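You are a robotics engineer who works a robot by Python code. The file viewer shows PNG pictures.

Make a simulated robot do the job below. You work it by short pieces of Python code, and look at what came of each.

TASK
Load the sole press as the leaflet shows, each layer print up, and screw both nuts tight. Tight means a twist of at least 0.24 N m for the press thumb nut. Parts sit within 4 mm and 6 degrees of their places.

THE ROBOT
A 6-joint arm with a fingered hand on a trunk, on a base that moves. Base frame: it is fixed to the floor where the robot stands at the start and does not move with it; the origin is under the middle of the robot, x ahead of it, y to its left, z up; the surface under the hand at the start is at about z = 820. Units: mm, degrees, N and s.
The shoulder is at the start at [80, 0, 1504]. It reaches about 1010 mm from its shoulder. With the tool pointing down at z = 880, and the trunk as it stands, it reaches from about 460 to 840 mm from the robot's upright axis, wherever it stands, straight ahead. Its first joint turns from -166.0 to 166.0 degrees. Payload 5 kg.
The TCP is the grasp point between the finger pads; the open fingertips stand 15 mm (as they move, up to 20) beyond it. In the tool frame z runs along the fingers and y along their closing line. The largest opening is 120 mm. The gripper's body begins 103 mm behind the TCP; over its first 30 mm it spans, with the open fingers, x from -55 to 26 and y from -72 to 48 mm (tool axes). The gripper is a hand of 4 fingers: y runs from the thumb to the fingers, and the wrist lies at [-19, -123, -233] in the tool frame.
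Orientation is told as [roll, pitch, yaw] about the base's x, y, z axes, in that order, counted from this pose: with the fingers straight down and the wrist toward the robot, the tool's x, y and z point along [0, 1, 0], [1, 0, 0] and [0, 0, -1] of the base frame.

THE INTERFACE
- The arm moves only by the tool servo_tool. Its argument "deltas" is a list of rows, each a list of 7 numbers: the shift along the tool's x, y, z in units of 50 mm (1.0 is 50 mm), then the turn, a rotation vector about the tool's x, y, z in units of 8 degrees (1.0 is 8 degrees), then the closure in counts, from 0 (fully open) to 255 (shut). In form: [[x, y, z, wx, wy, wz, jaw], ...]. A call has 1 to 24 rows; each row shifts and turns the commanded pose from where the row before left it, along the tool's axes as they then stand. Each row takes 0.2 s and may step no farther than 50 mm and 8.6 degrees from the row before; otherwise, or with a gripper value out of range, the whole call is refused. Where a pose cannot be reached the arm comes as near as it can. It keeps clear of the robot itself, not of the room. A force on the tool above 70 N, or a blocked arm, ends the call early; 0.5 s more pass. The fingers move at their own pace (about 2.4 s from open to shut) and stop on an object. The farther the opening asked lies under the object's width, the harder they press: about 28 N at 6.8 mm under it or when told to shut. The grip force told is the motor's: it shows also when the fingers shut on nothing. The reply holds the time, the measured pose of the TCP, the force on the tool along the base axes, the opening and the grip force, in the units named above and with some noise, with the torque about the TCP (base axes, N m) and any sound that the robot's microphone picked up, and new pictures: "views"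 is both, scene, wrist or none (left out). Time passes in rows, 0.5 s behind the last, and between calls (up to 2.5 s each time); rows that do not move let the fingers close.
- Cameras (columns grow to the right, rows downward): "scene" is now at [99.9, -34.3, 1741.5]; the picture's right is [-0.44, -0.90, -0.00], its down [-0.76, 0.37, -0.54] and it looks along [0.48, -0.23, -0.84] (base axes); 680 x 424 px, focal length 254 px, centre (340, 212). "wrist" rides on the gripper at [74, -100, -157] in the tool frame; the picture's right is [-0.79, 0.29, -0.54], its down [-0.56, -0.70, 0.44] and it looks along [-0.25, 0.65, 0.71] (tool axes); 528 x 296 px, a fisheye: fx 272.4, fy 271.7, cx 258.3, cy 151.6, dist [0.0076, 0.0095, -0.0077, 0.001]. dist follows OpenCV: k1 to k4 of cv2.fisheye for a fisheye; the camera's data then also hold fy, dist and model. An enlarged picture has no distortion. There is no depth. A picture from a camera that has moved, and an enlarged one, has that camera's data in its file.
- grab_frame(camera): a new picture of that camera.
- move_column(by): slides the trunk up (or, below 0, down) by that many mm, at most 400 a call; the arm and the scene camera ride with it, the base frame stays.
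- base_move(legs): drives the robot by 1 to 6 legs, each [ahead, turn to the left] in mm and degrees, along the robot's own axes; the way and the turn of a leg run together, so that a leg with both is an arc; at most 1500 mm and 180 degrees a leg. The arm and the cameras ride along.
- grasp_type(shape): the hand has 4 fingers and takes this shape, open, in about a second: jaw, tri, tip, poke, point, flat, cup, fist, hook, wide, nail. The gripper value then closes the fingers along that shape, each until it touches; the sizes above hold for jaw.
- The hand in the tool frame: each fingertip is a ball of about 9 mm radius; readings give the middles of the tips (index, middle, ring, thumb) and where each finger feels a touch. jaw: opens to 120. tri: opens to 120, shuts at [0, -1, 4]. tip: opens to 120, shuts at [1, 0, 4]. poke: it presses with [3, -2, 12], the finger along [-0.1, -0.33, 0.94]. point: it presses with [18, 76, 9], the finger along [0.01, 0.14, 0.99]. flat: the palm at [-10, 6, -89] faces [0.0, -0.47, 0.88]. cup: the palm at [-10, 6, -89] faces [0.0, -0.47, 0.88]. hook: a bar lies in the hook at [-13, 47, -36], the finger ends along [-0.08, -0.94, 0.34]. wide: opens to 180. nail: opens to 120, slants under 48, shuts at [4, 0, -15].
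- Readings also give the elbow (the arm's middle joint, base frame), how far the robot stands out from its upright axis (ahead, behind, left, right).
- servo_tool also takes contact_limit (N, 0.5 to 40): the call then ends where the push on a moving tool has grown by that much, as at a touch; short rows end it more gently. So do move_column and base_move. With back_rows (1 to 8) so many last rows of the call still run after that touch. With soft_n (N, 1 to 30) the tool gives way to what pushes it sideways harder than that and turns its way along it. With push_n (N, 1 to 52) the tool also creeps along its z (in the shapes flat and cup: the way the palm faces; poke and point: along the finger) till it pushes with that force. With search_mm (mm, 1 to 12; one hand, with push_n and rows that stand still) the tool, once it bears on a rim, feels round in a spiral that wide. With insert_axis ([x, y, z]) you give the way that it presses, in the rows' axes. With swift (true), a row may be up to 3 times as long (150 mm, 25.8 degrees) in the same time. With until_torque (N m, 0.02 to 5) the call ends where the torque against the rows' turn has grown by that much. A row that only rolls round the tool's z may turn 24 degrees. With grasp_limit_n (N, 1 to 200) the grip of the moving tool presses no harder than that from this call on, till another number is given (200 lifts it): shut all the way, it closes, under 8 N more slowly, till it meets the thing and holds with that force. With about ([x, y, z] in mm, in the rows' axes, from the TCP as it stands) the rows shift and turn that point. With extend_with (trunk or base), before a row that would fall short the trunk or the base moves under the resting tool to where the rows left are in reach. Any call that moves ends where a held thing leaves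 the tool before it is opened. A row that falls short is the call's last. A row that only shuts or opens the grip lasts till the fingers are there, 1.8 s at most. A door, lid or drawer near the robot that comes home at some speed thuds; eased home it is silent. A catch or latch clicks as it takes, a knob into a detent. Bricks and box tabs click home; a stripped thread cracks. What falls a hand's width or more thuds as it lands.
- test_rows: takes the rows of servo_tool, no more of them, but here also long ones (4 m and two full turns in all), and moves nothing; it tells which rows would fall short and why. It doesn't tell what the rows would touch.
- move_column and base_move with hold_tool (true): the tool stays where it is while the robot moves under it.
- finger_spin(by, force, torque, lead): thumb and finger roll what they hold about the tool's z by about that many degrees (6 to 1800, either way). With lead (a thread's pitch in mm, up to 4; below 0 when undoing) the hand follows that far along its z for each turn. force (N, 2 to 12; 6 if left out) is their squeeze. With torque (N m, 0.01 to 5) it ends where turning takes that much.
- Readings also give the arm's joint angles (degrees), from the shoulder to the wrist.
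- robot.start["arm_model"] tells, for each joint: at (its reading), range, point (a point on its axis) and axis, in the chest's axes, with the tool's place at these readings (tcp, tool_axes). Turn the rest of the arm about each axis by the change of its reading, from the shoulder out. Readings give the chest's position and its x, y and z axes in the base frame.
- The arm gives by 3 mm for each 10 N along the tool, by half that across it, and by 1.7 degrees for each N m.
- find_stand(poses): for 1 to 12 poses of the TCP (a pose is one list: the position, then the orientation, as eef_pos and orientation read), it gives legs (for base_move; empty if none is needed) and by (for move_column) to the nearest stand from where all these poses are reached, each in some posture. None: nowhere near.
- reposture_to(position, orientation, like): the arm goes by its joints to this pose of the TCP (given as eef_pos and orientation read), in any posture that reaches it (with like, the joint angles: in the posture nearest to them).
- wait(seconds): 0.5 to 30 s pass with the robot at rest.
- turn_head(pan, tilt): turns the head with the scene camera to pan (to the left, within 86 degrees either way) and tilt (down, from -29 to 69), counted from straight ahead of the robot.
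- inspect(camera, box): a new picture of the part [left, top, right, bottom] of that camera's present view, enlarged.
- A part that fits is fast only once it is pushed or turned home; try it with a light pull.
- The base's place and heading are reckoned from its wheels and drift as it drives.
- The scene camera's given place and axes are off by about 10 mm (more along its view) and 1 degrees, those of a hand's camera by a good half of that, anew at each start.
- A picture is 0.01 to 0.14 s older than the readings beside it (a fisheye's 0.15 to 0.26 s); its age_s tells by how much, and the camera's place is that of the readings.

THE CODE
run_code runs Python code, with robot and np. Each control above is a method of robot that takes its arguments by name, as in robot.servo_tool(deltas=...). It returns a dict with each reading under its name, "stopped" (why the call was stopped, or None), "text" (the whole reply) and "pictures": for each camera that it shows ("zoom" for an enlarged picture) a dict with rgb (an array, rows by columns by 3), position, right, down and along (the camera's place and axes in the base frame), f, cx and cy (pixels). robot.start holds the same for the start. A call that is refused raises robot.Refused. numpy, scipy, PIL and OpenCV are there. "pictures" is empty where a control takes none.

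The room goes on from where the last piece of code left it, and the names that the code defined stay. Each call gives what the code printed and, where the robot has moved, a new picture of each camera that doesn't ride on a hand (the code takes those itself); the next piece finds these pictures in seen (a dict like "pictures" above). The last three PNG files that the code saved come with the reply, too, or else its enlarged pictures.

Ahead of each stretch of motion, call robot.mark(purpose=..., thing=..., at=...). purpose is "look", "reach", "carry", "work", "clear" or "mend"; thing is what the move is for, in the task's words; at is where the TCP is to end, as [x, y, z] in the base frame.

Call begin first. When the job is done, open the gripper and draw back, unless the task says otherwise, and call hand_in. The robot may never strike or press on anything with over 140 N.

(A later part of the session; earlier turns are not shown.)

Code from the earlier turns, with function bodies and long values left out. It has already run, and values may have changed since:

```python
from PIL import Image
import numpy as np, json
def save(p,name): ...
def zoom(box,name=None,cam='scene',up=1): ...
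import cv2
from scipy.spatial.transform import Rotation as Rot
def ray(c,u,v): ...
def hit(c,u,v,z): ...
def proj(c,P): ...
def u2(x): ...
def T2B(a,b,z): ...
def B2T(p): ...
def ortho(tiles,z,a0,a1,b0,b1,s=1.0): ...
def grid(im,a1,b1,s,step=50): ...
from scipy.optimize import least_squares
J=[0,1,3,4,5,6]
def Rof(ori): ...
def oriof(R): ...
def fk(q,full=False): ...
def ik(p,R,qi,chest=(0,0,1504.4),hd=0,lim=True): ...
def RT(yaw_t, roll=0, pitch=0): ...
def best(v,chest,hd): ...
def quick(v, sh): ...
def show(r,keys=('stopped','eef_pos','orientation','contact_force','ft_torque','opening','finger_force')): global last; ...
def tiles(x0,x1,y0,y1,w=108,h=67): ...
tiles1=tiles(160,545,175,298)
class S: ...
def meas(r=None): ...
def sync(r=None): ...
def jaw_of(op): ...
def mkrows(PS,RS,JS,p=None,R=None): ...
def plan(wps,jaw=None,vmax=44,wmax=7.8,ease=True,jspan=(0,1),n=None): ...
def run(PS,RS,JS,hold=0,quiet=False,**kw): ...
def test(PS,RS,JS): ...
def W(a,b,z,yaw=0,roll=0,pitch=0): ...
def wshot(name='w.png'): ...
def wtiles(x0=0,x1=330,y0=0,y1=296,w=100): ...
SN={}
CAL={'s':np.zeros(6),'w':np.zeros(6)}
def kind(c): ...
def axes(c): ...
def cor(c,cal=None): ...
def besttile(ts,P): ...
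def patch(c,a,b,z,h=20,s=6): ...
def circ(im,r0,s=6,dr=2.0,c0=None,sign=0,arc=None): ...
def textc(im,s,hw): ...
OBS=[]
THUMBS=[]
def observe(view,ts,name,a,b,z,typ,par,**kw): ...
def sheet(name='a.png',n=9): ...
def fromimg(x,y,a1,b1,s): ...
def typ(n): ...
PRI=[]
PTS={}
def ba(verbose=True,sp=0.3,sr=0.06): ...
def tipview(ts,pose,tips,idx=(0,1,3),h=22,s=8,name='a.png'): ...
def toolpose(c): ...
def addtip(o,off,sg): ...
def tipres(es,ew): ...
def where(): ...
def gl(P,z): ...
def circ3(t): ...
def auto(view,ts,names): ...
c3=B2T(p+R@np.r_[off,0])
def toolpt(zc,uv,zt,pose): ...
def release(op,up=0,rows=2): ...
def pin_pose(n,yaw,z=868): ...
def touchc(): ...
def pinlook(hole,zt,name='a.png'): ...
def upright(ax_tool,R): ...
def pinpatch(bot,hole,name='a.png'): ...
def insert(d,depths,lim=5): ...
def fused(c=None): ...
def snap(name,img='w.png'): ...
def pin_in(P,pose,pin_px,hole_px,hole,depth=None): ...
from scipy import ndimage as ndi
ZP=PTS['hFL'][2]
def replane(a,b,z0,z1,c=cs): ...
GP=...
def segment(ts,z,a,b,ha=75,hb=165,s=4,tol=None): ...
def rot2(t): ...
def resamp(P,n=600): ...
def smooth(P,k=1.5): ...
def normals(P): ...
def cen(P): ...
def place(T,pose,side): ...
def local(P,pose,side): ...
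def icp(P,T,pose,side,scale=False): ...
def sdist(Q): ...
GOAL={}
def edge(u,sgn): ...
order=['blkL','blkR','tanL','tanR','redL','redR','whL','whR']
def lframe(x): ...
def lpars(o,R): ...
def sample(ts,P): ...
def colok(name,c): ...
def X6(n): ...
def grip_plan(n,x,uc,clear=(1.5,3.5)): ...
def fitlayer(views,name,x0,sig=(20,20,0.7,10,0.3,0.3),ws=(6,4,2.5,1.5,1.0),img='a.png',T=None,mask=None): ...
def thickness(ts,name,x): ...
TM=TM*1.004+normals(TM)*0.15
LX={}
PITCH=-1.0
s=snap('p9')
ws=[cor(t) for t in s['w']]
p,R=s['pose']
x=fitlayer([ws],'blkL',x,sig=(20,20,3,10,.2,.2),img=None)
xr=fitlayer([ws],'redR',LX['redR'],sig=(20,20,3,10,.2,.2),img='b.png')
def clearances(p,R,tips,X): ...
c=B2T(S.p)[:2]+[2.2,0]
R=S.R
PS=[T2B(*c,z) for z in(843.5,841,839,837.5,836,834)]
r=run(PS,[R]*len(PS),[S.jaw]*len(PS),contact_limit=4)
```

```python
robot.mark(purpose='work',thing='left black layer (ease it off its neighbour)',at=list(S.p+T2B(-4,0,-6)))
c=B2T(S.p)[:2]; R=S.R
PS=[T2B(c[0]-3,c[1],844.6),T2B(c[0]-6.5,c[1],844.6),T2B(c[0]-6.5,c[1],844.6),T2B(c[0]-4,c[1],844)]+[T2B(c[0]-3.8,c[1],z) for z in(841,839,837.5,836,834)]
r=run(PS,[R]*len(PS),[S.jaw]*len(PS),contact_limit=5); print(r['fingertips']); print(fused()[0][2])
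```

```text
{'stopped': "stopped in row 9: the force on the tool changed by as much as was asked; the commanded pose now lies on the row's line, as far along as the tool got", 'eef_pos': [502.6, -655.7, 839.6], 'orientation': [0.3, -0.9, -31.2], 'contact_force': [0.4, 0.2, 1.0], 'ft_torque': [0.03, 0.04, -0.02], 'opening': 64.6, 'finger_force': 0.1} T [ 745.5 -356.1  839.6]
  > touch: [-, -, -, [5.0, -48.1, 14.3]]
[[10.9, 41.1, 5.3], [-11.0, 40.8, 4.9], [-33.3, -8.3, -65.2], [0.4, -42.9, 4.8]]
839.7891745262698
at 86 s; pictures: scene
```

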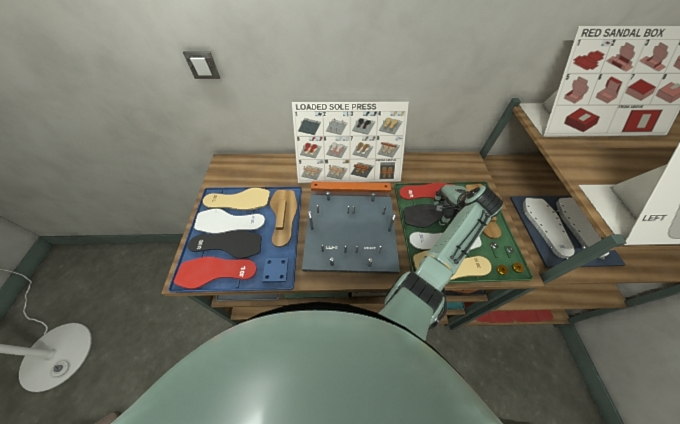

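```python
robot.mark(purpose='reach',thing='left black layer',at=list(S.p))
r=run([S.p+[0,0,0.3]],[S.R],[255],grasp_limit_n=16); print(r['fingertips'])
robot.mark(purpose='carry',thing='left black layer',at=list(T2B(640,27,853)))
r=run(*plan([(S.p+[0,0,32],S.R)],vmax=12),hold=2); print(r['fingertips'],r.get('mean force'))
s=snap('p10'); ws=[cor(t) for t in s['w']]
x0=x+[-5,0,32,0,0,0]
x=fitlayer([ws],'blkL',x0,sig=(20,20,5,10,5,5),ws=(8,6,4,2.5,1.5,1))
```

```text
{'stopped': None, 'eef_pos': [504.7, -655.4, 839.6], 'orientation': [0.3, -0.9, -31.2], 'contact_force': [-0.5, -1.2, 0.4], 'ft_torque': [0.03, 0.03, 0.06], 'opening': 56.4, 'finger_force': 15.7} T [ 747.2 -354.8  839.6]
  > touch: [[11.3, 32.1, 4.9], [-11.9, 31.1, 4.5], -, [1.9, -32.9, 4.1]]
  off command by [ 2.1  0.3 -0.3]
[[11.7, 38.0, 4.7], [-12.9, 36.9, 4.4], [-33.1, -8.4, -70.6], [-0.3, -39.1, 3.0]]
{'stopped': None, 'eef_pos': [503.0, -656.0, 871.2], 'orientation': [0.2, -0.9, -31.2], 'contact_force': [0.5, -0.1, -1.5], 'ft_torque': [0.03, 0.01, 0.02], 'opening': 55.7, 'finger_force': 16.0} T [ 746.  -356.1  871.2]
  > touch: [[10.7, 31.8, 5.4], [-11.9, 30.3, 5.2], -, [1.6, -32.0, 3.3]]
[[11.7, 38.0, 4.7], [-12.9, 36.9, 4.4], [-33.5, -5.6, -78.3], [-0.3, -39.1, 3.0]] [-0.14, 0.09, -1.31]
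p10 pose T [ 746.37 -356.36  871.31] ori [ 0.23 -0.83 -4.23] minus command [ 0.87 -0.3  -0.59] eef-cam [-0.75  0.43 -0.22]
blkL fit [ 740.27 -329.67  864.79   88.28   -0.12    2.92] +- [0.2  0.13 0.41 0.18 0.3  0.26] n [200] med 0.07
at 89 s; pictures: scene, w.png, a.png
```

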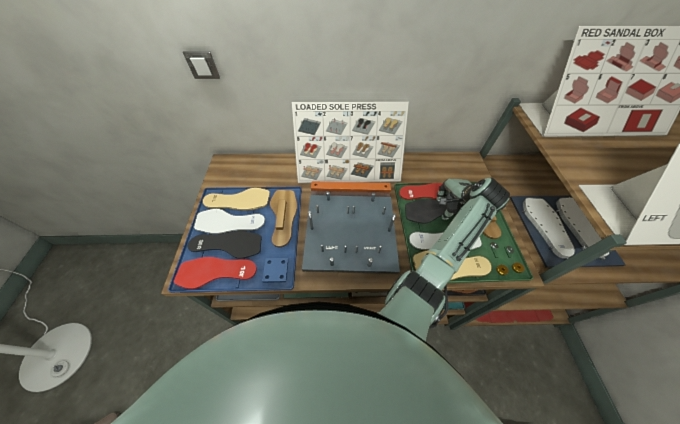

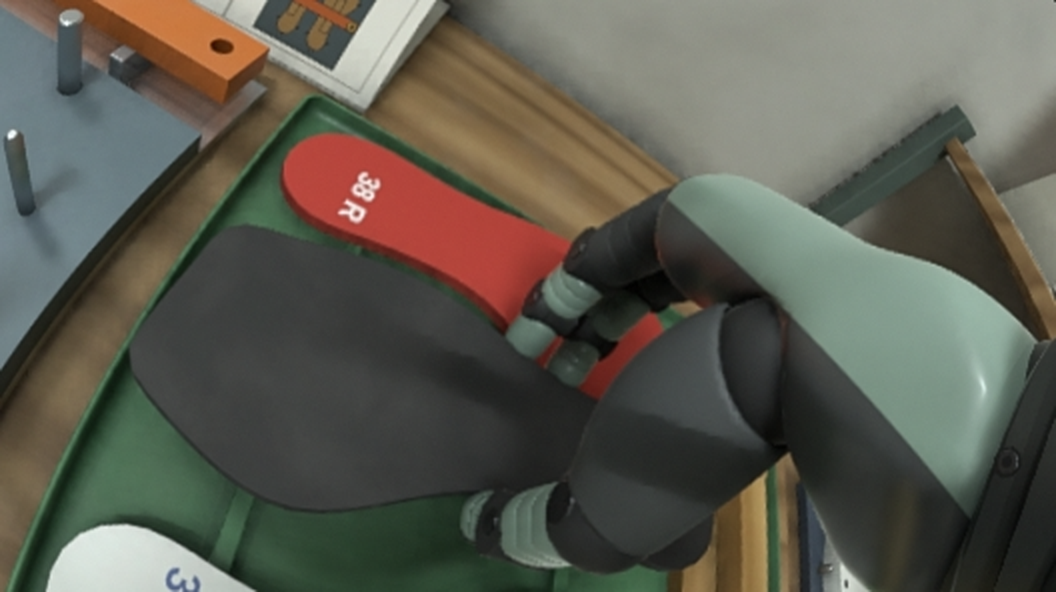

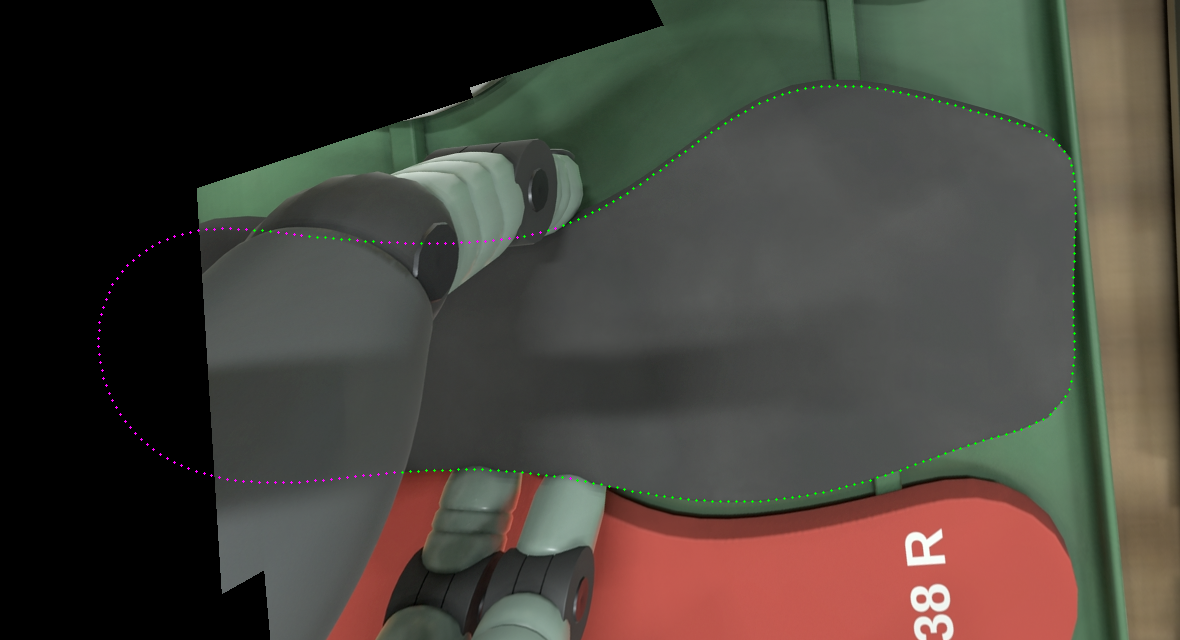

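```python
def inhand(x,pose):
    o,Rl=lframe(x); p,R=pose; return R.T@(o-p),R.T@Rl
def tool_for(x,ih):
    o,Rl=lframe(x); R=Rl@ih[1].T; return o-R@ih[0],R
def held(pose,ih): return lpars(pose[0]+pose[1]@ih[0],pose[1]@ih[1])
def goal6(sd,z): return np.r_[GOAL[sd][:2],z,GOAL[sd][2],0,0]
POSTS=[(*GP[k],882,4) for k in GP if k[0]!='s']+[(*PTS[k][:2],882,6) for k in('hFL','hFR','hBL','hBR')]+[(*GP['sL'],942,5),(*GP['sR'],942,5)]
def check(pl,ih,side,th=7,T=None):
    PS,RS,_=pl; P=[S.p]+list(PS); Q=[S.R]+list(RS); worst=(1e9,None); amax=0
    for i in range(len(PS)):
        for t in(0.25,.5,.75,1):
            p=P[i]+(P[i+1]-P[i])*t; R=Rot.from_rotvec(t*Rot.from_matrix(Q[i+1]@Q[i].T).as_rotvec()).as_matrix()@Q[i]
            o=p+R@ih[0]; Rl=R@ih[1]
            for a,b,z,rad in POSTS:
                l=Rl.T@(T2B(a,b,z)-o); h=sdist((l[:2]*[1,1 if side=='L' else -1])[None])[0]-rad; v=-l[2]-th
                if max(h,v)<worst[0]: worst=(round(max(h,v),1),(round(a),round(b)),i)
            E=B2T(o+np.c_[TM[::20]*[1,1 if side=='L' else -1],np.zeros(30)]@Rl.T); amax=max(amax,E[:,0].max())
    print('least room to a post',worst,'farthest a',round(amax))
IH=inhand(x,s['pose']); print(IH[0])
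hp,hR=tool_for(goal6('L',898),IH); print(B2T(hp),oriof(hR)-[0,0,-27])
def slerp(A,B,t): return Rot.from_rotvec(t*Rot.from_matrix(B@A.T).as_rotvec()).as_matrix()@A
H=B2T(hp)
pl=plan([(T2B(735,-345,925),slerp(S.R,hR,.08)),(T2B(690,-240,972),slerp(S.R,hR,.4)),(T2B(652,-80,978),slerp(S.R,hR,.8)),(T2B(H[0],H[1]-6,955),hR),(hp,hR)]); print(len(pl[0]),test(*pl)); check(pl,IH,'L')
```

```text
[26.14 -8.14  6.51]
[644.34  28.6  903.15] [  3.14  -0.59 -95.39]
15 would fall short: row 11, 12, 13 (row 11: joint 5 at its end (1 is at the shoulder); short by 21.0 mm and 4.0 degrees; the last pose is in reach with the trunk moved by 100.0 mm; with extend_with the robot looks for a place from which the rows are in reach)
fingertips at the last pose, as now bent (base frame): [[578.0, -305.0, 898.0], [559.0, -292.0, 897.0], [561.0, -241.0, 978.0], [610.0, -234.0, 897.0]]
least room to a post (np.float64(9.0), (728, 96), 14) farthest a 786
at 89 s; pictures: scene
```

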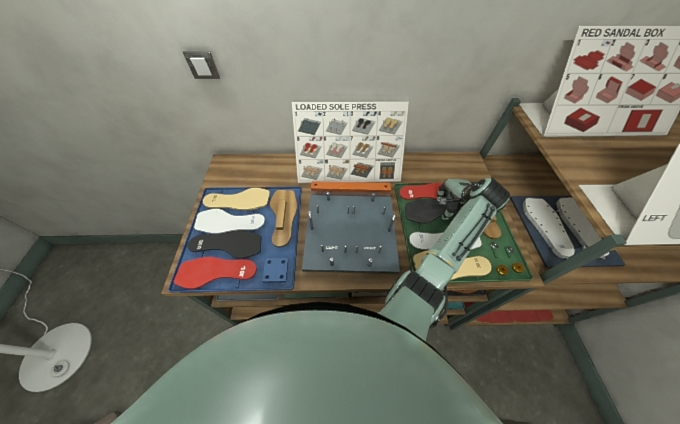

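```python
HD=np.degrees(np.arctan2(-0.4164,0.9092))
def chest(): return np.array(last['chest position'])
def joints(pl,dz=0,pr=True):
    q=np.array(last['joint angles']); out=[]
    for p,R in zip(pl[0],pl[1]):
        q,e=ik(p,R,q,chest()+[0,0,dz],HD,lim=False); out.append(np.r_[q[J],e])
    out=np.array(out)
    if pr: print('j6',out[:,4].round().astype(int),'elbow min',out[:,2].min().round(),'err',out[:,6].max().round(1))
    return out
q,e=ik(*meas(),last['joint angles'],chest(),HD); print(q,last['joint angles'],e)
_=joints(pl); _=joints(pl,40); _=joints(pl,80)
pl2=plan([(T2B(735,-345,920),slerp(S.R,hR,.08)),(T2B(695,-235,962),slerp(S.R,hR,.3)),(T2B(665,-105,960),slerp(S.R,hR,.55)),(T2B(652,-30,925),slerp(S.R,hR,.8)),(T2B(H[0],H[1]-10,908),slerp(S.R,hR,.97)),(hp,hR)]); print(len(pl2[0]),test(*pl2)); check(pl2,IH,'L'); _=joints(pl2)
```

```text
[ 41.99  33.05   0.    69.88  22.12 -71.95 -36.36] [41.9, 33.3, 0.0, 69.5, 22.2, -71.8, -36.4] 7.220526519150129e-13
j6 [ -75  -80  -84  -87  -91  -94  -98 -102 -108 -113 -119 -125 -128 -124 -123] elbow min 75.0 err 0.0
j6 [ -70  -75  -78  -81  -85  -88  -92  -97 -102 -108 -115 -120 -123 -120 -118] elbow min 70.0 err 0.0
j6 [ -63  -69  -72  -75  -78  -82  -86  -91  -97 -103 -110 -116 -119 -115 -113] elbow min 64.0 err 0.0
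14 would fall short: row 12, 13, 14 (row 12: joint 5 at its end (1 is at the shoulder); short by 12.0 mm and 4.0 degrees; the last pose is in reach with the trunk moved by 100.0 mm; with extend_with the robot looks for a place from which the rows are in reach)
fingertips at the last pose, as now bent (base frame): [[578.0, -305.0, 898.0], [559.0, -292.0, 896.0], [561.0, -241.0, 978.0], [610.0, -234.0, 897.0]]
least room to a post (np.float64(4.0), (661, -160), 4) farthest a 785
j6 [ -75  -80  -85  -88  -91  -94  -98 -102 -106 -109 -113 -118 -121 -123] elbow min 76.0 err 0.0
at 89 s; pictures: scene
```

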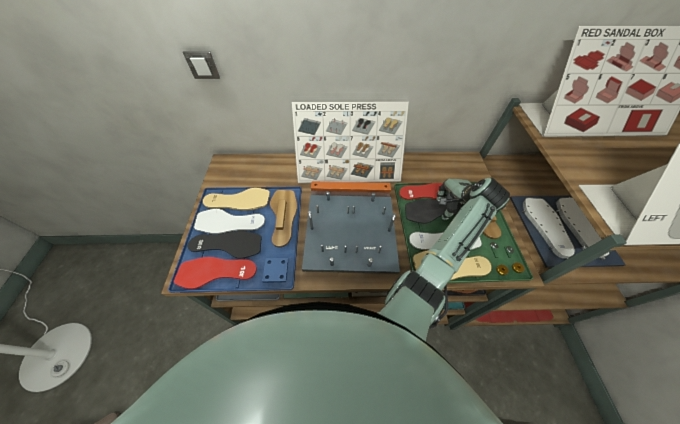

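```python
SH=B2T(chest()+Rot.from_euler('z',HD,degrees=True).apply([80,0,0])); print(SH)
def zrange(v,dmax=738,jmax=113):
    ok=[z for z in range(1200,1565,5) if (lambda o:o[0]<dmax and o[1]<jmax)(quick(v,(SH[0],SH[1],z)))]
    return (min(ok),max(ok)) if ok else None
for n in order:
    c,yaw,op=grip_plan(n,LX[n],-38); x6=LX[n]; ih=inhand(x6,(T2B(*c,839.5),RT(yaw)))
    z=ZP+7+dict(blk=0,tan=7,red=16,wh=23)[n[:-1]]
    p,R=tool_for(goal6(n[-1],898),ih); P=B2T(p); y2=oriof(R)[2]+27
    print('    pick',zrange((*c,839,yaw)),'hover',P.round(),round(y2),zrange((*P,y2)),'placed',zrange((*P[:2],z+2,y2)))
for n,v in dict(fLp=(705,228,860,90),fLm=(705,228,860,-90),fRm=(760,-520,860,-90),bar=(845,-22,850,0),barp=(660,-25,965,0),wash=(610,-550,835,-20),nut=(545,-560,835,-20),nL=(657,111,945,10),nR=(661,-160,945,-15)).items(): print(n,zrange(v))
```

```text
[ 160.32   11.42 1383.9 ]
blkL width 58.1 opening 63.1 centre [ 751.71 -366.61] yaw -1.6 thumb slant 9.0
    pick (1200, 1480) hover [634.  28. 900.] -95 (1440, 1560) placed (1390, 1560)
blkR width 58.1 opening 63.1 centre [595.29 426.45] yaw 8.9 thumb slant 9.0
    pick (1200, 1560) hover [635. -78. 900.] 96 (1440, 1560) placed (1390, 1560)
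tanL width 58.5 opening 63.5 centre [766.7  434.63] yaw 5.6 thumb slant 10.0
    pick (1200, 1465) hover [636.  26. 898.] 93 (1395, 1560) placed (1350, 1560)
tanR width 58.5 opening 63.5 centre [ 531.9  -380.51] yaw 1.8 thumb slant 10.0
    pick (1200, 1560) hover [637. -76. 898.] -92 (1370, 1560) placed (1325, 1560)
redL width 58.1 opening 63.1 centre [500.37 373.29] yaw -2.3 thumb slant 9.0
    pick (1200, 1560) hover [634.  28. 900.] -95 (1440, 1560) placed (1405, 1560)
redR width 58.1 opening 63.1 centre [ 846.16 -312.13] yaw 9.6 thumb slant 9.0
    pick (1200, 1370) hover [635. -78. 900.] 96 (1440, 1560) placed (1405, 1560)
whL width 58.5 opening 63.5 centre [ 626.67 -329.3 ] yaw 6.2 thumb slant 10.0
    pick (1200, 1560) hover [636.  26. 900.] 93 (1395, 1560) placed (1365, 1560)
whR width 58.5 opening 63.5 centre [671.61 384.65] yaw 1.1 thumb slant 10.0
    pick (1200, 1560) hover [637. -76. 900.] -92 (1375, 1560) placed (1345, 1560)
fLp (1200, 1555)
fLm (1360, 1480)
fRm (1200, 1295)
bar (1200, 1555)
barp (1255, 1560)
wash (1200, 1450)
nut (1200, 1485)
nL (1235, 1560)
nR (1220, 1560)
at 89 s; pictures: none, as the robot has not moved
```

```python
def column(by,**kw):
    z0=last['chest position'][2]; r=robot.move_column(by=by,**kw); 
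    if not kw.get('hold_tool'): S.p=S.p+[0,0,r['chest position'][2]-z0]
    show(r); print(r['chest position']); return r
r=column(100)
pl=plan([(T2B(695,-235,970),slerp(S.R,hR,.3)),(T2B(665,-100,962),slerp(S.R,hR,.62)),(T2B(650,-15,932),slerp(S.R,hR,.9)),(T2B(H[0],H[1]-3,913),hR),(hp,hR)]); t=test(*pl); print(len(pl[0]),t); check(pl,IH,'L'); _=joints(pl)
if 'every row' in t:
    r=run(*pl,hold=3); print(r['fingertips'],r['joint angles'])
```

```text
{'stopped': None, 'eef_pos': [504.0, -656.5, 972.0], 'orientation': [0.2, -0.9, -31.2], 'contact_force': [-0.8, -0.2, -1.9], 'ft_torque': [-0.04, 0.01, 0.05], 'opening': 55.7, 'finger_force': 15.9} T [ 747.1 -356.1  972. ]
  > touch: [[12.1, 31.7, 4.8], [-11.7, 30.2, 4.6], -, [0.8, -32.2, 3.8]]
[74.9, -28.5, 1483.3]
14 every row is in reach
fingertips at the last pose, as now bent (base frame): [[577.0, -306.0, 899.0], [558.0, -293.0, 898.0], [559.0, -242.0, 979.0], [608.0, -235.0, 899.0]]
least room to a post (np.float64(9.0), (728, 96), 13) farthest a 786
j6 [ -73  -73  -74  -76  -78  -81  -85  -90  -95 -100 -104 -109 -112 -111] elbow min 76.0 err 0.0
{'stopped': None, 'eef_pos': [588.1, -266.9, 903.1], 'orientation': [2.9, -0.6, -122.6], 'contact_force': [0.2, 0.5, -1.5], 'ft_torque': [-0.02, 0.07, 0.0], 'opening': 55.5, 'finger_force': 15.8} T [645.2  29.2 903.1]
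  > touch: [[11.3, 31.7, 5.1], [-11.9, 30.1, 4.5], -, [3.2, -32.8, 4.3]]
[[11.7, 38.0, 4.7], [-12.9, 36.9, 4.4], [-33.7, -4.7, -78.0], [1.4, -39.3, 4.2]] [-14.8, 15.9, 0.0, 85.8, -38.3, -110.8, 102.7]
at 94 s; pictures: scene
```

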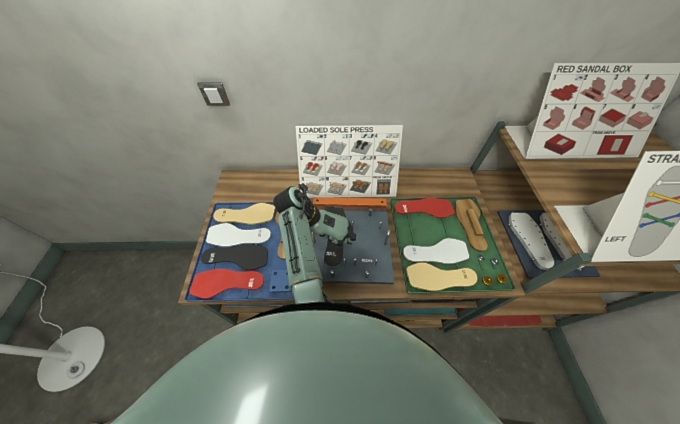

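```python
def stiles(P,half=(54,34),n=(1,2)):
    c=robot.grab_frame(camera='scene')['pictures']['scene']; out=[]
    for Q in P:
        u,v=proj(cor(c),Q); out.append(zoom([int(u-half[0]),int(v-half[1]),int(u+half[0]),int(v+half[1])]))
    return out
s=snap('p11'); s['s']=stiles([T2B(590,-20,870),T2B(760,-20,870)])
ws=[cor(t) for t in s['w']]; ss=[cor(t) for t in s['s']]
o1=ortho(ws,882,500,880,-200,150,2); o2=ortho(ss,882,500,880,-200,150,2)
Image.fromarray(np.hstack([grid(o1,880,150,2),grid(o2,880,150,2)])).save('b.png')
x0=held(s['pose'],IH); print(x0)
x=fitlayer([ws,ss],'blkL',x0,sig=(5,5,3,3,2,2))
```

```text
p11 pose T [645.47  29.2  903.79] ori [  2.9   -0.58 -95.74] minus command [1.13 0.6  0.63] eef-cam [-0.6  -0.04 -1.37]
[672.59  34.61 898.52  -3.19   0.01   0.24]
blkL fit [673.59  34.14 898.41  -4.18  -0.04   1.06] +- [0.13 0.07 0.22 0.06 0.24 0.11] n [198, 102] med 0.11
at 94 s; pictures: w.png, b.png, a.png
```

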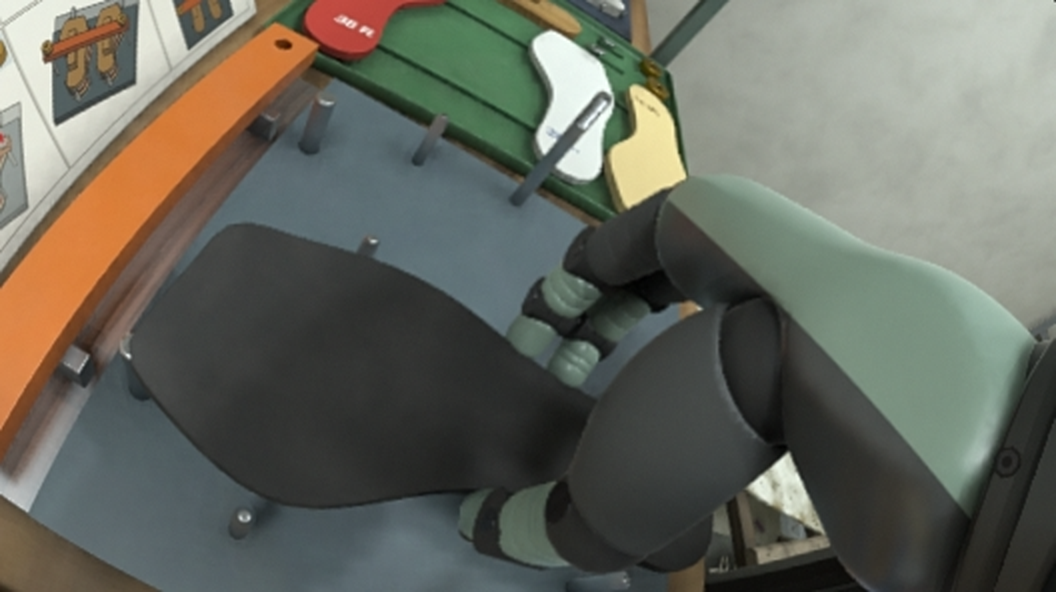

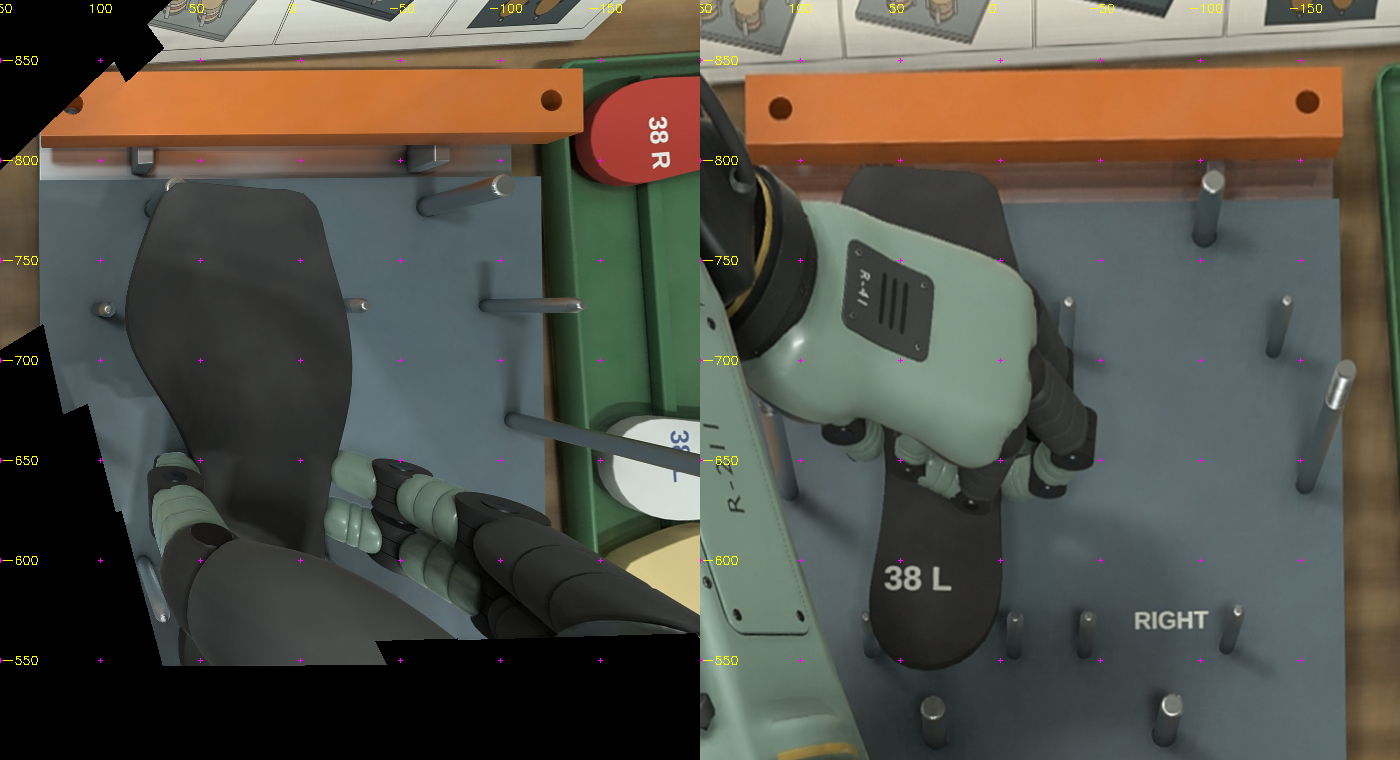

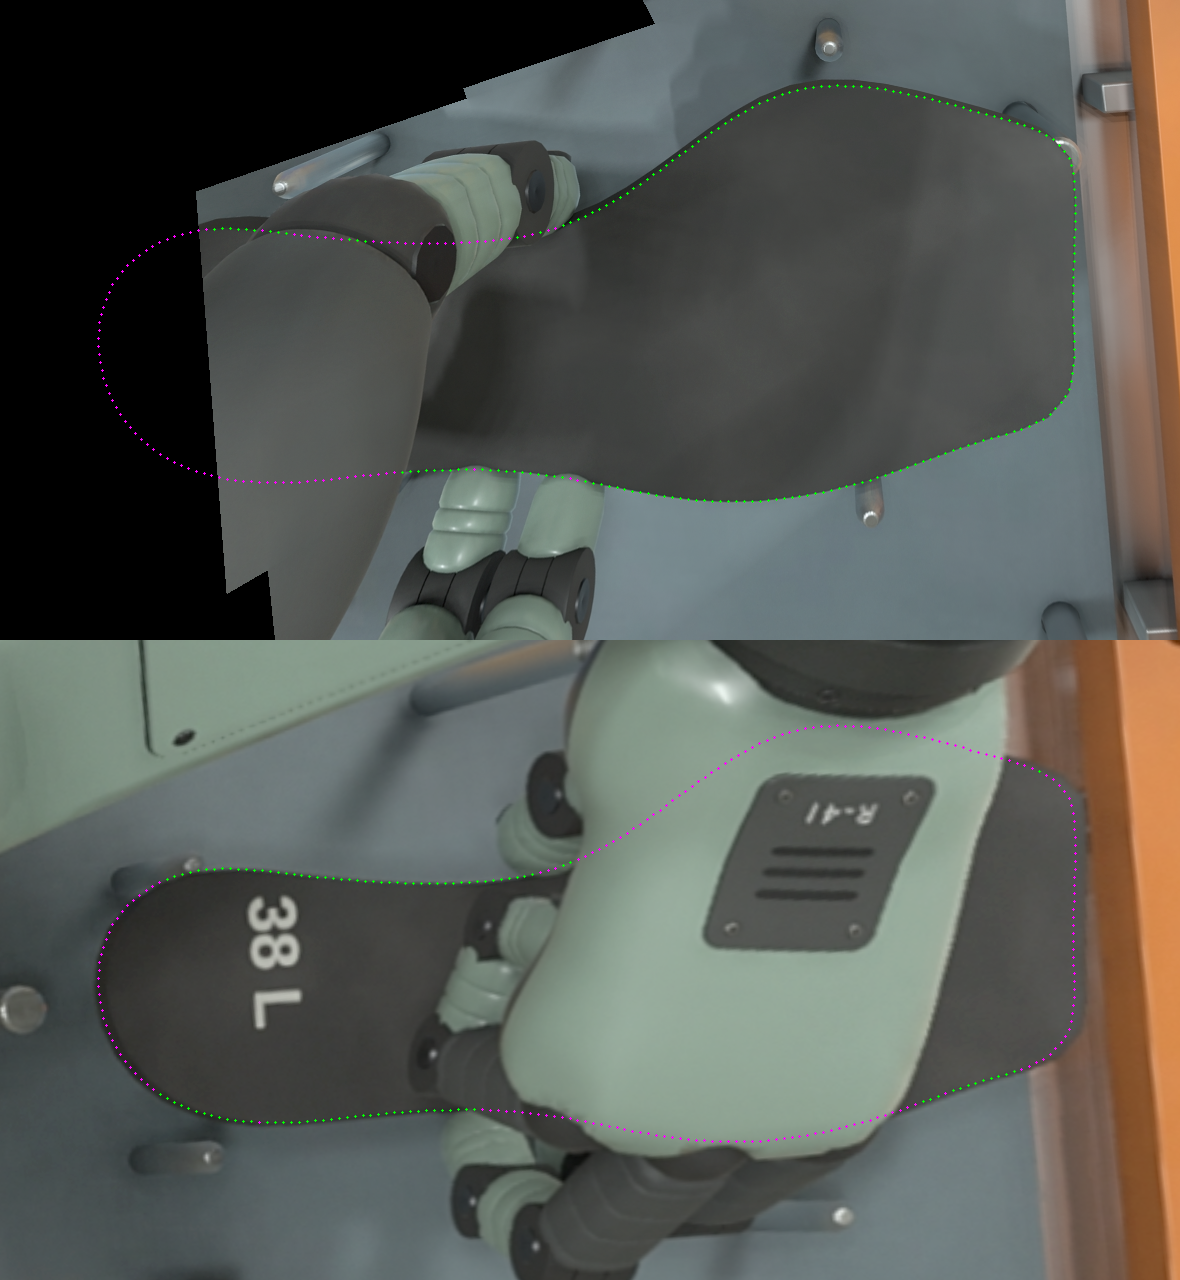

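```python
def topobs(view,ts,n,P,r=2.1):
    c=besttile(ts,T2B(*P)); s_=12;h=7; a,b,z=P
    im=patch(c,a,b,z,h,s_); g=ndi.gaussian_filter(im.astype(float).mean(2),1); best=None
    # ring filter: round top brighter than its surround
    yy,xx=np.indices((61,61))-30; rr=np.hypot(xx,yy)/s_; k=(rr<r*0.85)/np.sum(rr<r*0.85)-((rr>r*1.05)&(rr<2.5))/max(1,np.sum((rr>r*1.05)&(rr<2.5)))
    resp=ndi.correlate(g,k); yy,xx=np.indices(g.shape); resp[np.hypot(xx-h*s_,yy-h*s_)>5.2*s_]=-1e9
    y,x=np.unravel_index(resp.argmax(),g.shape); a2,b2=a+h-y/s_,b+h-x/s_
    v=im.copy(); cv2.circle(v,(int(x),int(y)),int(r*s_),(255,0,0),1); v=cv2.resize(v,(145,145)); cv2.putText(v,view+' '+n,(2,12),0,0.4,(255,255,0),1); THUMBS.append(v)
    raw=c['raw']; OBS[:]=[o for o in OBS if not(o['view']==view and o['name']==n)]
    OBS.append(dict(view=view,name=n,cam={k:raw[k] for k in raw if k!='rgb'},uv=proj(c,T2B(a2,b2,z)),r=r,z=z,ab=(a2,b2)))
    return np.array([a2-a,b2-b])
G8=['Lbo','Lbi','Rbi','Rbo','Lho','Lhi','Rhi','Rho']
for k in G8: PTS['g'+k]=np.r_[GP[k],881]
t1=[cor(t) for t in tiles1]; w1=[cor(t) for t in SN['p1']['w']]
for v,ts,ks in(('S',t1,G8),('p1',w1,G8),('p11',ws,['Lbo','Rbi','Rbo','Lho']),('s11',ss,['Rbi','Rbo','Lhi','Rhi','Rho'])):
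    for k in ks: topobs(v,ts,'g'+k,PTS['g'+k])
for n in('barL','barR'): observe('s11',ss,n,*PTS[n],'c',6.25,dr=3)
observe('s11',ss,'RIGHT',*PTS['RIGHT'],'t',(9,23)); observe('s11',ss,'sR',*PTS['sR'],'c',4.0,dr=2)
observe('p11',ws,'barR',*(PTS['barR']+[-3,3,0]),'c',6.25,dr=3); observe('p11',ws,'redR',*PTS['redR'],'t',(21,10))
for v in('p8','p10'):
    tc=[cor(t) for t in SN[v]['w']]; observe(v,tc,'barR',*PTS['barR'],'c',6.25,dr=3); observe(v,tc,'redR',*PTS['redR'],'t',(21,10))
topobs('p10',tc,'gRbo',PTS['gRbo'])
sheet('a.png')
```

```text
at 94 s; pictures: a.png
```

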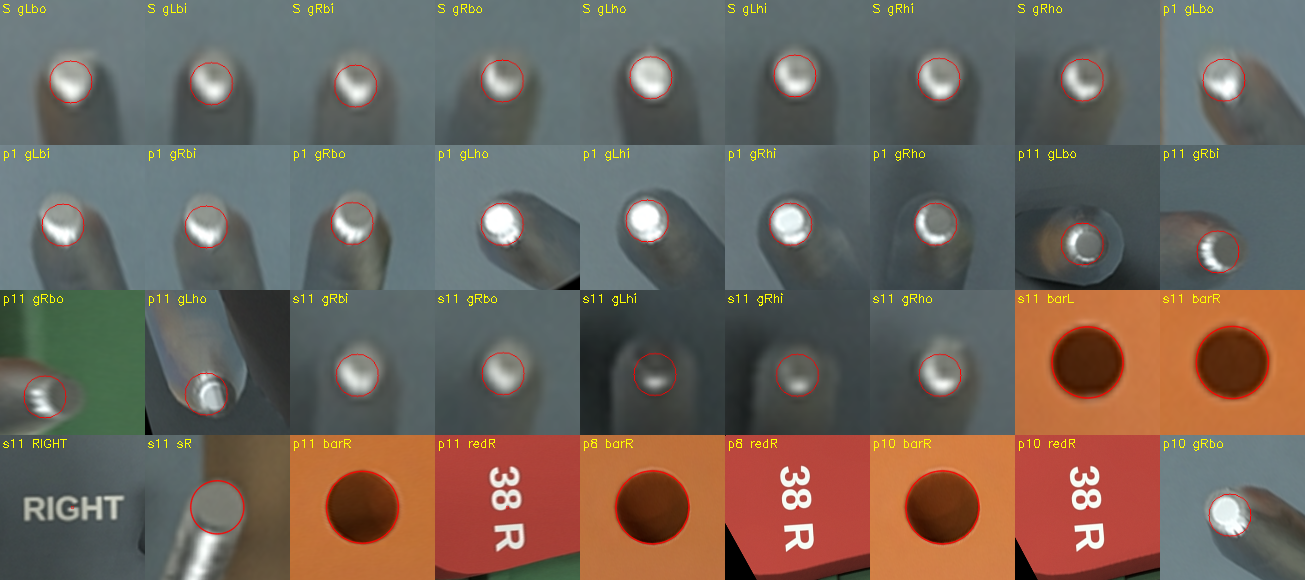

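```python
OBS[:]=[o for o in OBS if not(o['view']=='p11' and o['name']=='gRbo')]
PRI[:]=[('pFR',0,c3[0],1.4),('pFR',1,c3[1],1.4),('redR',2,837.6,1.0)]
_=ba(sp=0.85,sr=0.07)
```

```text
scene [ 8.43 -0.26 18.51 -0.39  0.65  0.02] [1.9  1.9  1.35 0.13 0.13 0.09]
wrist [-2.61 -4.27 -6.18  0.16  0.04 -0.19] [0.54 0.57 0.88 0.1  0.09 0.08]
cost 45.939341286718985 91
S [ 0.14  0.25 -0.14  0.01 -0.   -0.03]
p1 [ 0.    0.27  0.29 -0.1   0.04  0.01]
p10 [-0.46 -0.09 -0.01  0.01 -0.01  0.01]
p11 [ 0.15 -0.71 -0.08  0.06 -0.03 -0.02]
p2 [ 0.35  0.46 -0.41 -0.04  0.03 -0.01]
p3 [-0.38 -0.28  0.29 -0.01 -0.01 -0.01]
p4 [-0.09 -0.29  0.36  0.07 -0.03  0.  ]
p6 [ 0.41 -0.54 -0.28  0.03  0.02  0.01]
p8 [ 0.2   0.07 -0.11  0.    0.   -0.  ]
s11 [ 0.01 -0.24  0.37 -0.01 -0.    0.02]
LEFT   [587.2   40.21 840.32] +- [0.69 0.56 1.03] res [0.15 0.15 0.19]
RIGHT  [588.91 -88.27 840.32] +- [0.67 0.58 1.03] res [0.25 0.24 0.69]
barL   [842.24 113.53 860.33] +- [1.05 0.75 1.03] res [0.1  0.11 0.01 0.08 0.06]
barR   [ 844.85 -156.87  860.84] +- [0.7  0.71 0.79] res [0.24 0.1  0.15 0.15 0.04 0.11]
blkR   [580.64 482.23 838.84] +- [1.5  1.73 1.79] res [0.15 0.17 0.16]
gLbi   [727.64 -12.64 883.03] +- [1.56 0.7  1.86] res [0.03 0.02]
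gLbo   [726.28  96.55 882.41] +- [0.69 0.69 0.95] res [0.25 0.31 0.24]
gLhi   [570.81  -6.68 883.07] +- [0.86 0.6  1.67] res [0.12 0.1  0.29]
gLho   [571.43  68.2  882.75] +- [0.63 0.62 0.92] res [0.34 0.1  0.29]
gRbi   [728.45 -33.14 882.43] +- [0.63 0.62 0.85] res [0.29 0.14 0.16 0.1 ]
gRbo   [ 729.24 -142.18  882.21] +- [0.71 0.63 0.95] res [0.29 0.13 0.16 0.15]
gRhi   [571.13 -43.28 883.36] +- [0.97 0.57 2.01] res [0.1  0.06 0.16]
gRho   [ 573.75 -117.72  882.96] +- [1.73 0.73 3.88] res [0.14 0.06 0.18]
hBL    [788.62  61.64 840.32] +- [0.98 0.67 1.02] res [0.05 0.04 0.06 0.07]
hBR    [ 790.62 -106.6   840.32] +- [0.96 0.66 1.03] res [0.06 0.04]
hFL    [526.78  33.99 840.31] +- [0.6  0.51 1.03] res [0.07 0.14 0.03 0.13]
hFR    [528.32 -85.88 840.32] +- [0.59 0.54 1.03] res [0.11 0.04 0.12]
pBL    [529.19 239.17 876.53] +- [1.03 1.05 1.75] res [0.24 0.16 0.29]
pBR    [532.53 194.93 875.09] +- [1.12 0.95 1.99] res [0.14 0.12 0.07]
pFL    [479.46 236.36 876.4 ] +- [0.84 0.75 1.39] res [0.04 0.08 0.04 0.1 ]
pFR    [481.63 190.71 877.59] +- [0.78 0.63 1.4 ] res [0.48 0.12 0.12]
redL   [489.07 316.31 838.76] +- [0.97 0.95 1.53] res [0.4  0.19 0.07 0.05]
redR   [ 832.03 -256.58  837.08] +- [0.82 0.7  0.82] res [0.11 0.32 0.15 0.13 0.35]
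sL     [657.14 111.33 941.99] +- [1.19 0.61 1.2 ] res [0.1  0.2  0.23]
sR     [ 660.75 -159.91  940.46] +- [2.19 0.95 2.96] res [0.19 0.16 0.24]
whL    [ 643.73 -272.27  832.71] +- [2.21 1.93 3.97] res [0.65 0.37]
whR    [688.15 329.04 837.39] +- [1.38 1.09 1.5 ] res [0.42 0.3  0.12]
at 94 s; pictures: none, as the robot has not moved
```

```python
ZP=PTS['hFL'][2]
for k in GP: GP[k]=GP[k]+[-0.95,0.7]
for sd in'LR':
    pins=np.array([GP[sd+k] for k in('bo','bi','ho','hi')]+[PTS['hF'+sd][:2],PTS['hB'+sd][:2]]); rad=np.array([4,4,4,4,6,6])
    o=least_squares(lambda x:sdist(local(pins,x[:3],sd))-rad-x[3],[*GOAL[sd],2]); GOAL[sd]=o.x[:3]; print(sd,o.x,o.fun)
POSTS=[(*GP[k],883,4) for k in GP if k[0]!='s']+[(*PTS[k][:2],882,6) for k in('hFL','hFR','hBL','hBR')]+[(*GP['sL'],942,5),(*GP['sR'],942,5)]
def register(view,raw,sp=0.85,sr=0.07):
    ob=[o for o in OBS if o['view']==view and o['name'] in PTS]; k=kind(raw[0])
    def f(e):
        r=[]
        for o in ob:
            c=cor(o['cam'],{k:CAL[k]+e}); d=ray(c,*o['uv']); v=T2B(*PTS[o['name']])-c['position']; r.append((v-d*(v@d))/(0.45 if o['name'][0]=='g' else 0.3))
        return np.r_[np.concatenate(r) if r else [],e/[sp,sp,sp,sr,sr,sr]]
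    s=least_squares(f,np.zeros(6),loss='soft_l1',f_scale=1.5); e=s.x
    sh=axes(raw[0])@e[:3]; print(view,'shift',B2T(sh),'turn',e[3:],'res',{o['name']:round(float(np.linalg.norm(x)),1) for o,x in zip(ob,s.fun[:-6].reshape(-1,3))})
    return [cor(t,{k:CAL[k]+e}) for t in raw],sh
def pinroom(x,sd):
    pins=np.array([GP[sd+k] for k in('bo','bi','ho','hi')]+[PTS['hF'+sd][:2],PTS['hB'+sd][:2]])
    return sdist(local(pins,x[[0,1,3]],sd))-[4,4,4,4,6,6]
ws,shw=register('p11',s['w']); ss,shs=register('s11',s['s'])
xw=fitlayer([ws],'blkL',x,sig=(5,5,3,3,2,2),img=None)
x=fitlayer([ws,ss],'blkL',xw,sig=(5,5,3,3,2,2)); print(GOAL['L'],pinroom(x,'L'),pinroom(xw,'L'))
```

```text
L [670.48  34.87  -2.84   1.9 ] [-0.   -0.03 -0.16 -0.14  0.16  0.17]
R [671.93 -82.54   4.1    1.83] [-0.11 -0.16 -0.09 -0.04  0.17  0.23]
p11 shift [ 0.27 -0.52  0.46] turn [ 0.05 -0.02 -0.02] res {'gLbo': 0.6, 'gRbi': 0.3, 'gLho': 0.7, 'barR': 0.7, 'redR': 0.2}
s11 shift [ 0.39 -0.   -0.11] turn [-0.   -0.    0.03] res {'gRbi': 0.3, 'gRbo': 0.3, 'gLhi': 0.6, 'gRhi': 0.4, 'gRho': 0.4, 'barL': 0.3, 'barR': 0.5, 'RIGHT': 2.2, 'sR': 0.8}
blkL fit [674.44  34.13 900.15  -3.97   0.02   0.77] +- [0.14 0.2  0.43 0.15 0.3  0.23] n [198] med 0.07
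blkL fit [674.61  34.47 900.98  -4.14   0.49   1.12] +- [0.09 0.05 0.14 0.04 0.16 0.06] n [197, 174] med 0.11
[670.48  34.87  -2.84] [ 3.12 -0.54 -0.55  4.11  6.32 -2.61] [ 3.33 -0.71  0.1   3.47  6.1  -2.36]
at 94 s; pictures: a.png
```

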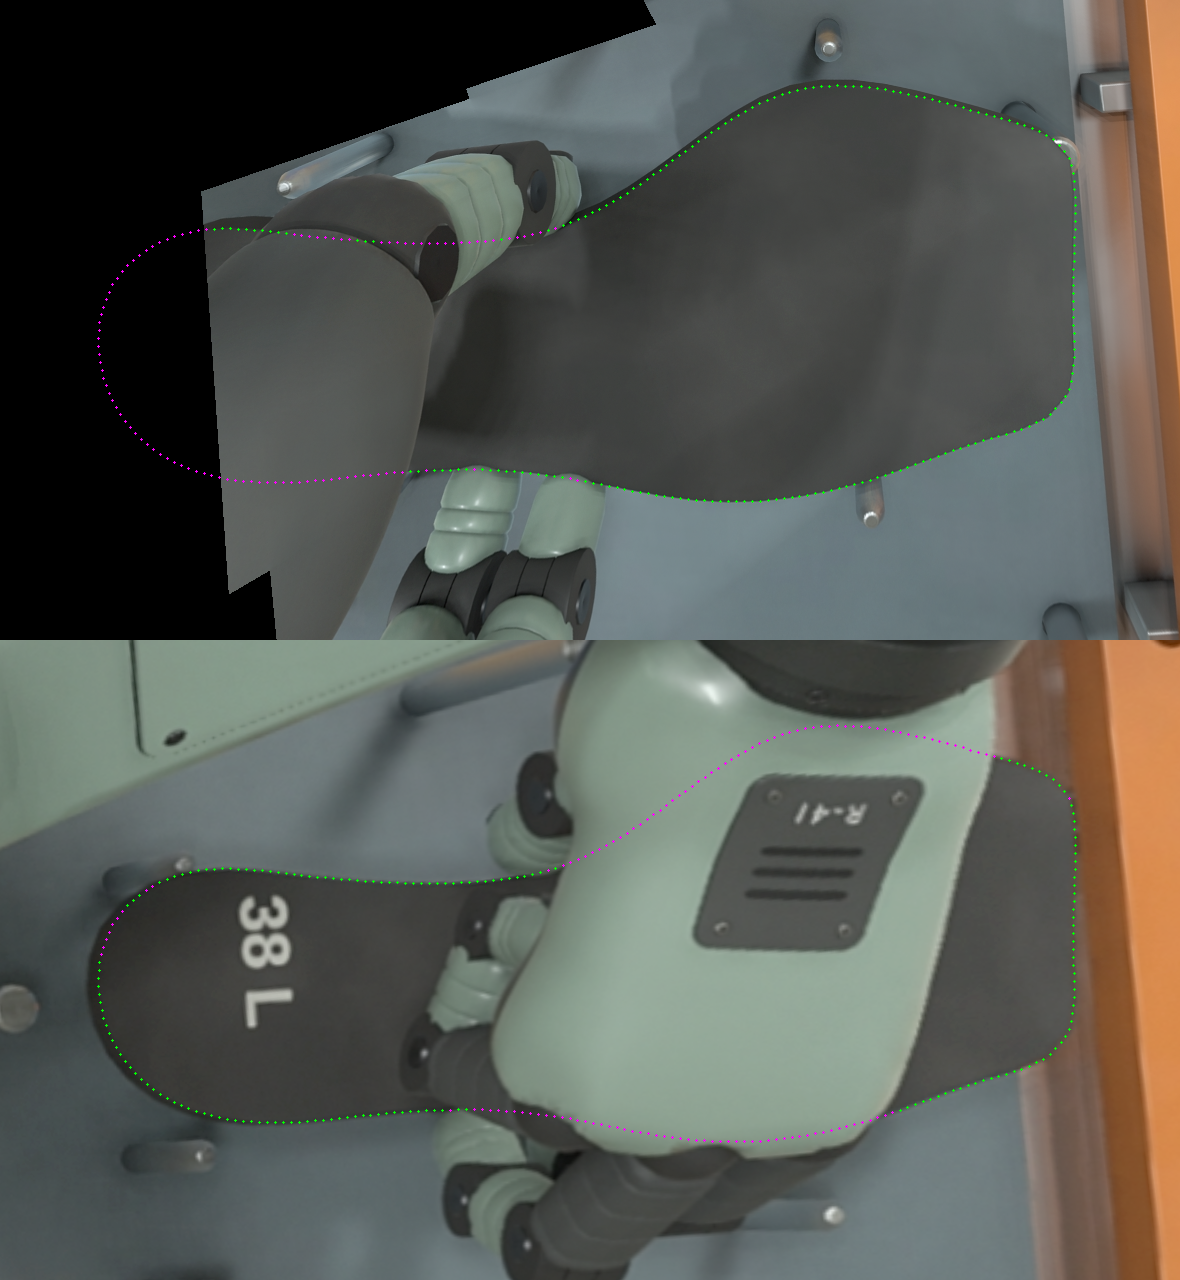

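```python
for n in('hFL','hFR','hBR'):
    o=observe('x',ss,'t'+n,*PTS[n][:2],882,'c',5.0,dr=2); print(n,np.array(o)-[*PTS[n][:2],0])
o=observe('x',ws,'thBL',*PTS['hBL'][:2],882,'c',5.0,dr=2)
OBS[:]=[o for o in OBS if o['view']!='x']; sheet('b.png')
def lower_layer(x,sd,ztop,pose,lim=3,over=4,tilt=1.0):
    """x: the layer as seen; moves it onto the goal and down until a touch"""
    ih=inhand(x,pose); cur=held((S.p,S.R),ih); bias=cur-x
    g=goal6(sd,0); g[4:]=x[4:]*(1-tilt)
    zs=[x[2]-2,x[2]-5]; z=x[2]-5
    while z>ztop-over: z-=5 if z>ztop+8 else 2.5; zs.append(z)
    L=[tool_for(np.r_[g[:2],z,g[3:]]+bias,ih) for z in zs]
    z0=fused()[0][2]
    r=run([l[0] for l in L],[l[1] for l in L],[S.jaw]*len(L),contact_limit=lim)
    print('layer top now about',x[2]-(z0-fused()[0][2]),'goal',ztop); return r
r=lower_layer(x,'L',ZP+7,(s['pose'][0]+shw,s['pose'][1]))
```

```text
hFL [-0.48  0.48  5.99]
hFR [-0.54  0.54  5.25]
hBR [-1.14  0.88  5.4 ]
{'stopped': "stopped in row 12: the force on the tool changed by as much as was asked; the commanded pose now lies on the row's line, as far along as the tool got", 'eef_pos': [584.2, -266.9, 857.1], 'orientation': [4.1, -1.2, -121.3], 'contact_force': [-0.2, 0.9, -1.3], 'ft_torque': [-0.01, 0.04, -0.03], 'opening': 55.9, 'finger_force': 16.3} T [641.7  27.4 857.1]
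  > touch: [[12.2, 31.5, 4.8], [-11.6, 30.1, 5.4], -, [2.2, -32.0, 3.6]]
layer top now about 854.9430916692094 goal 847.3127660080719
at 97 s; pictures: scene, b.png
```

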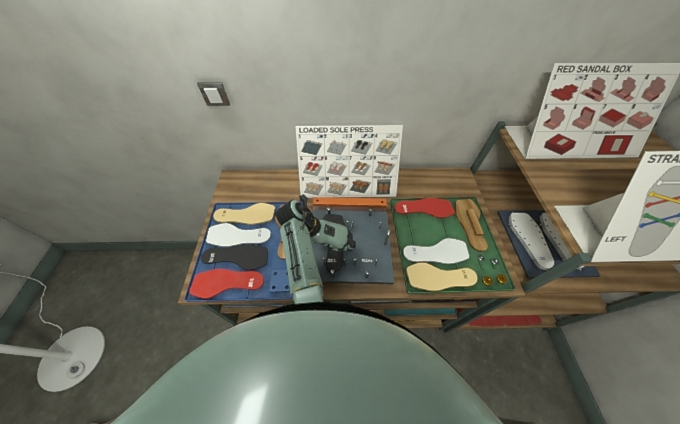

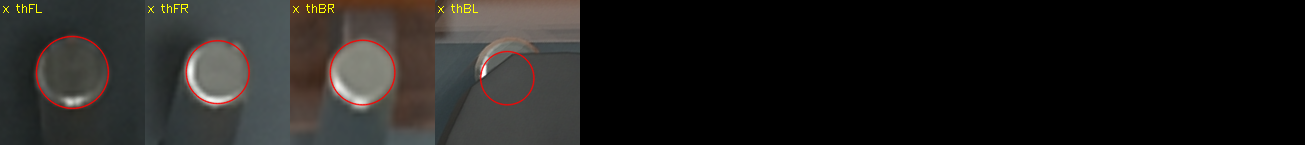

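```python
s=snap('p12'); s['s']=stiles([T2B(590,-20,870),T2B(760,-20,870)])
ws=[cor(t) for t in s['w']]; ss=[cor(t) for t in s['s']]
x=fitlayer([ws,ss],'blkL',goal6('L',854),sig=(5,5,3,3,2,2)); print(GOAL['L'],pinroom(x,'L'))
```

```text
p12 pose T [641.26  27.13 857.74] ori [  4.11  -1.13 -94.42] minus command [-0.44 -0.28  0.64] eef-cam [ 0.88  0.56 -1.29]
blkL fit [669.1   34.99 856.67  -2.21   1.3    0.45] +- [0.13 0.06 0.18 0.04 0.19 0.08] n [175, 141] med 0.21
[670.48  34.87  -2.84] [1.4  2.84 2.88 0.69 0.69 3.75]
at 97 s; pictures: w.png, a.png
```

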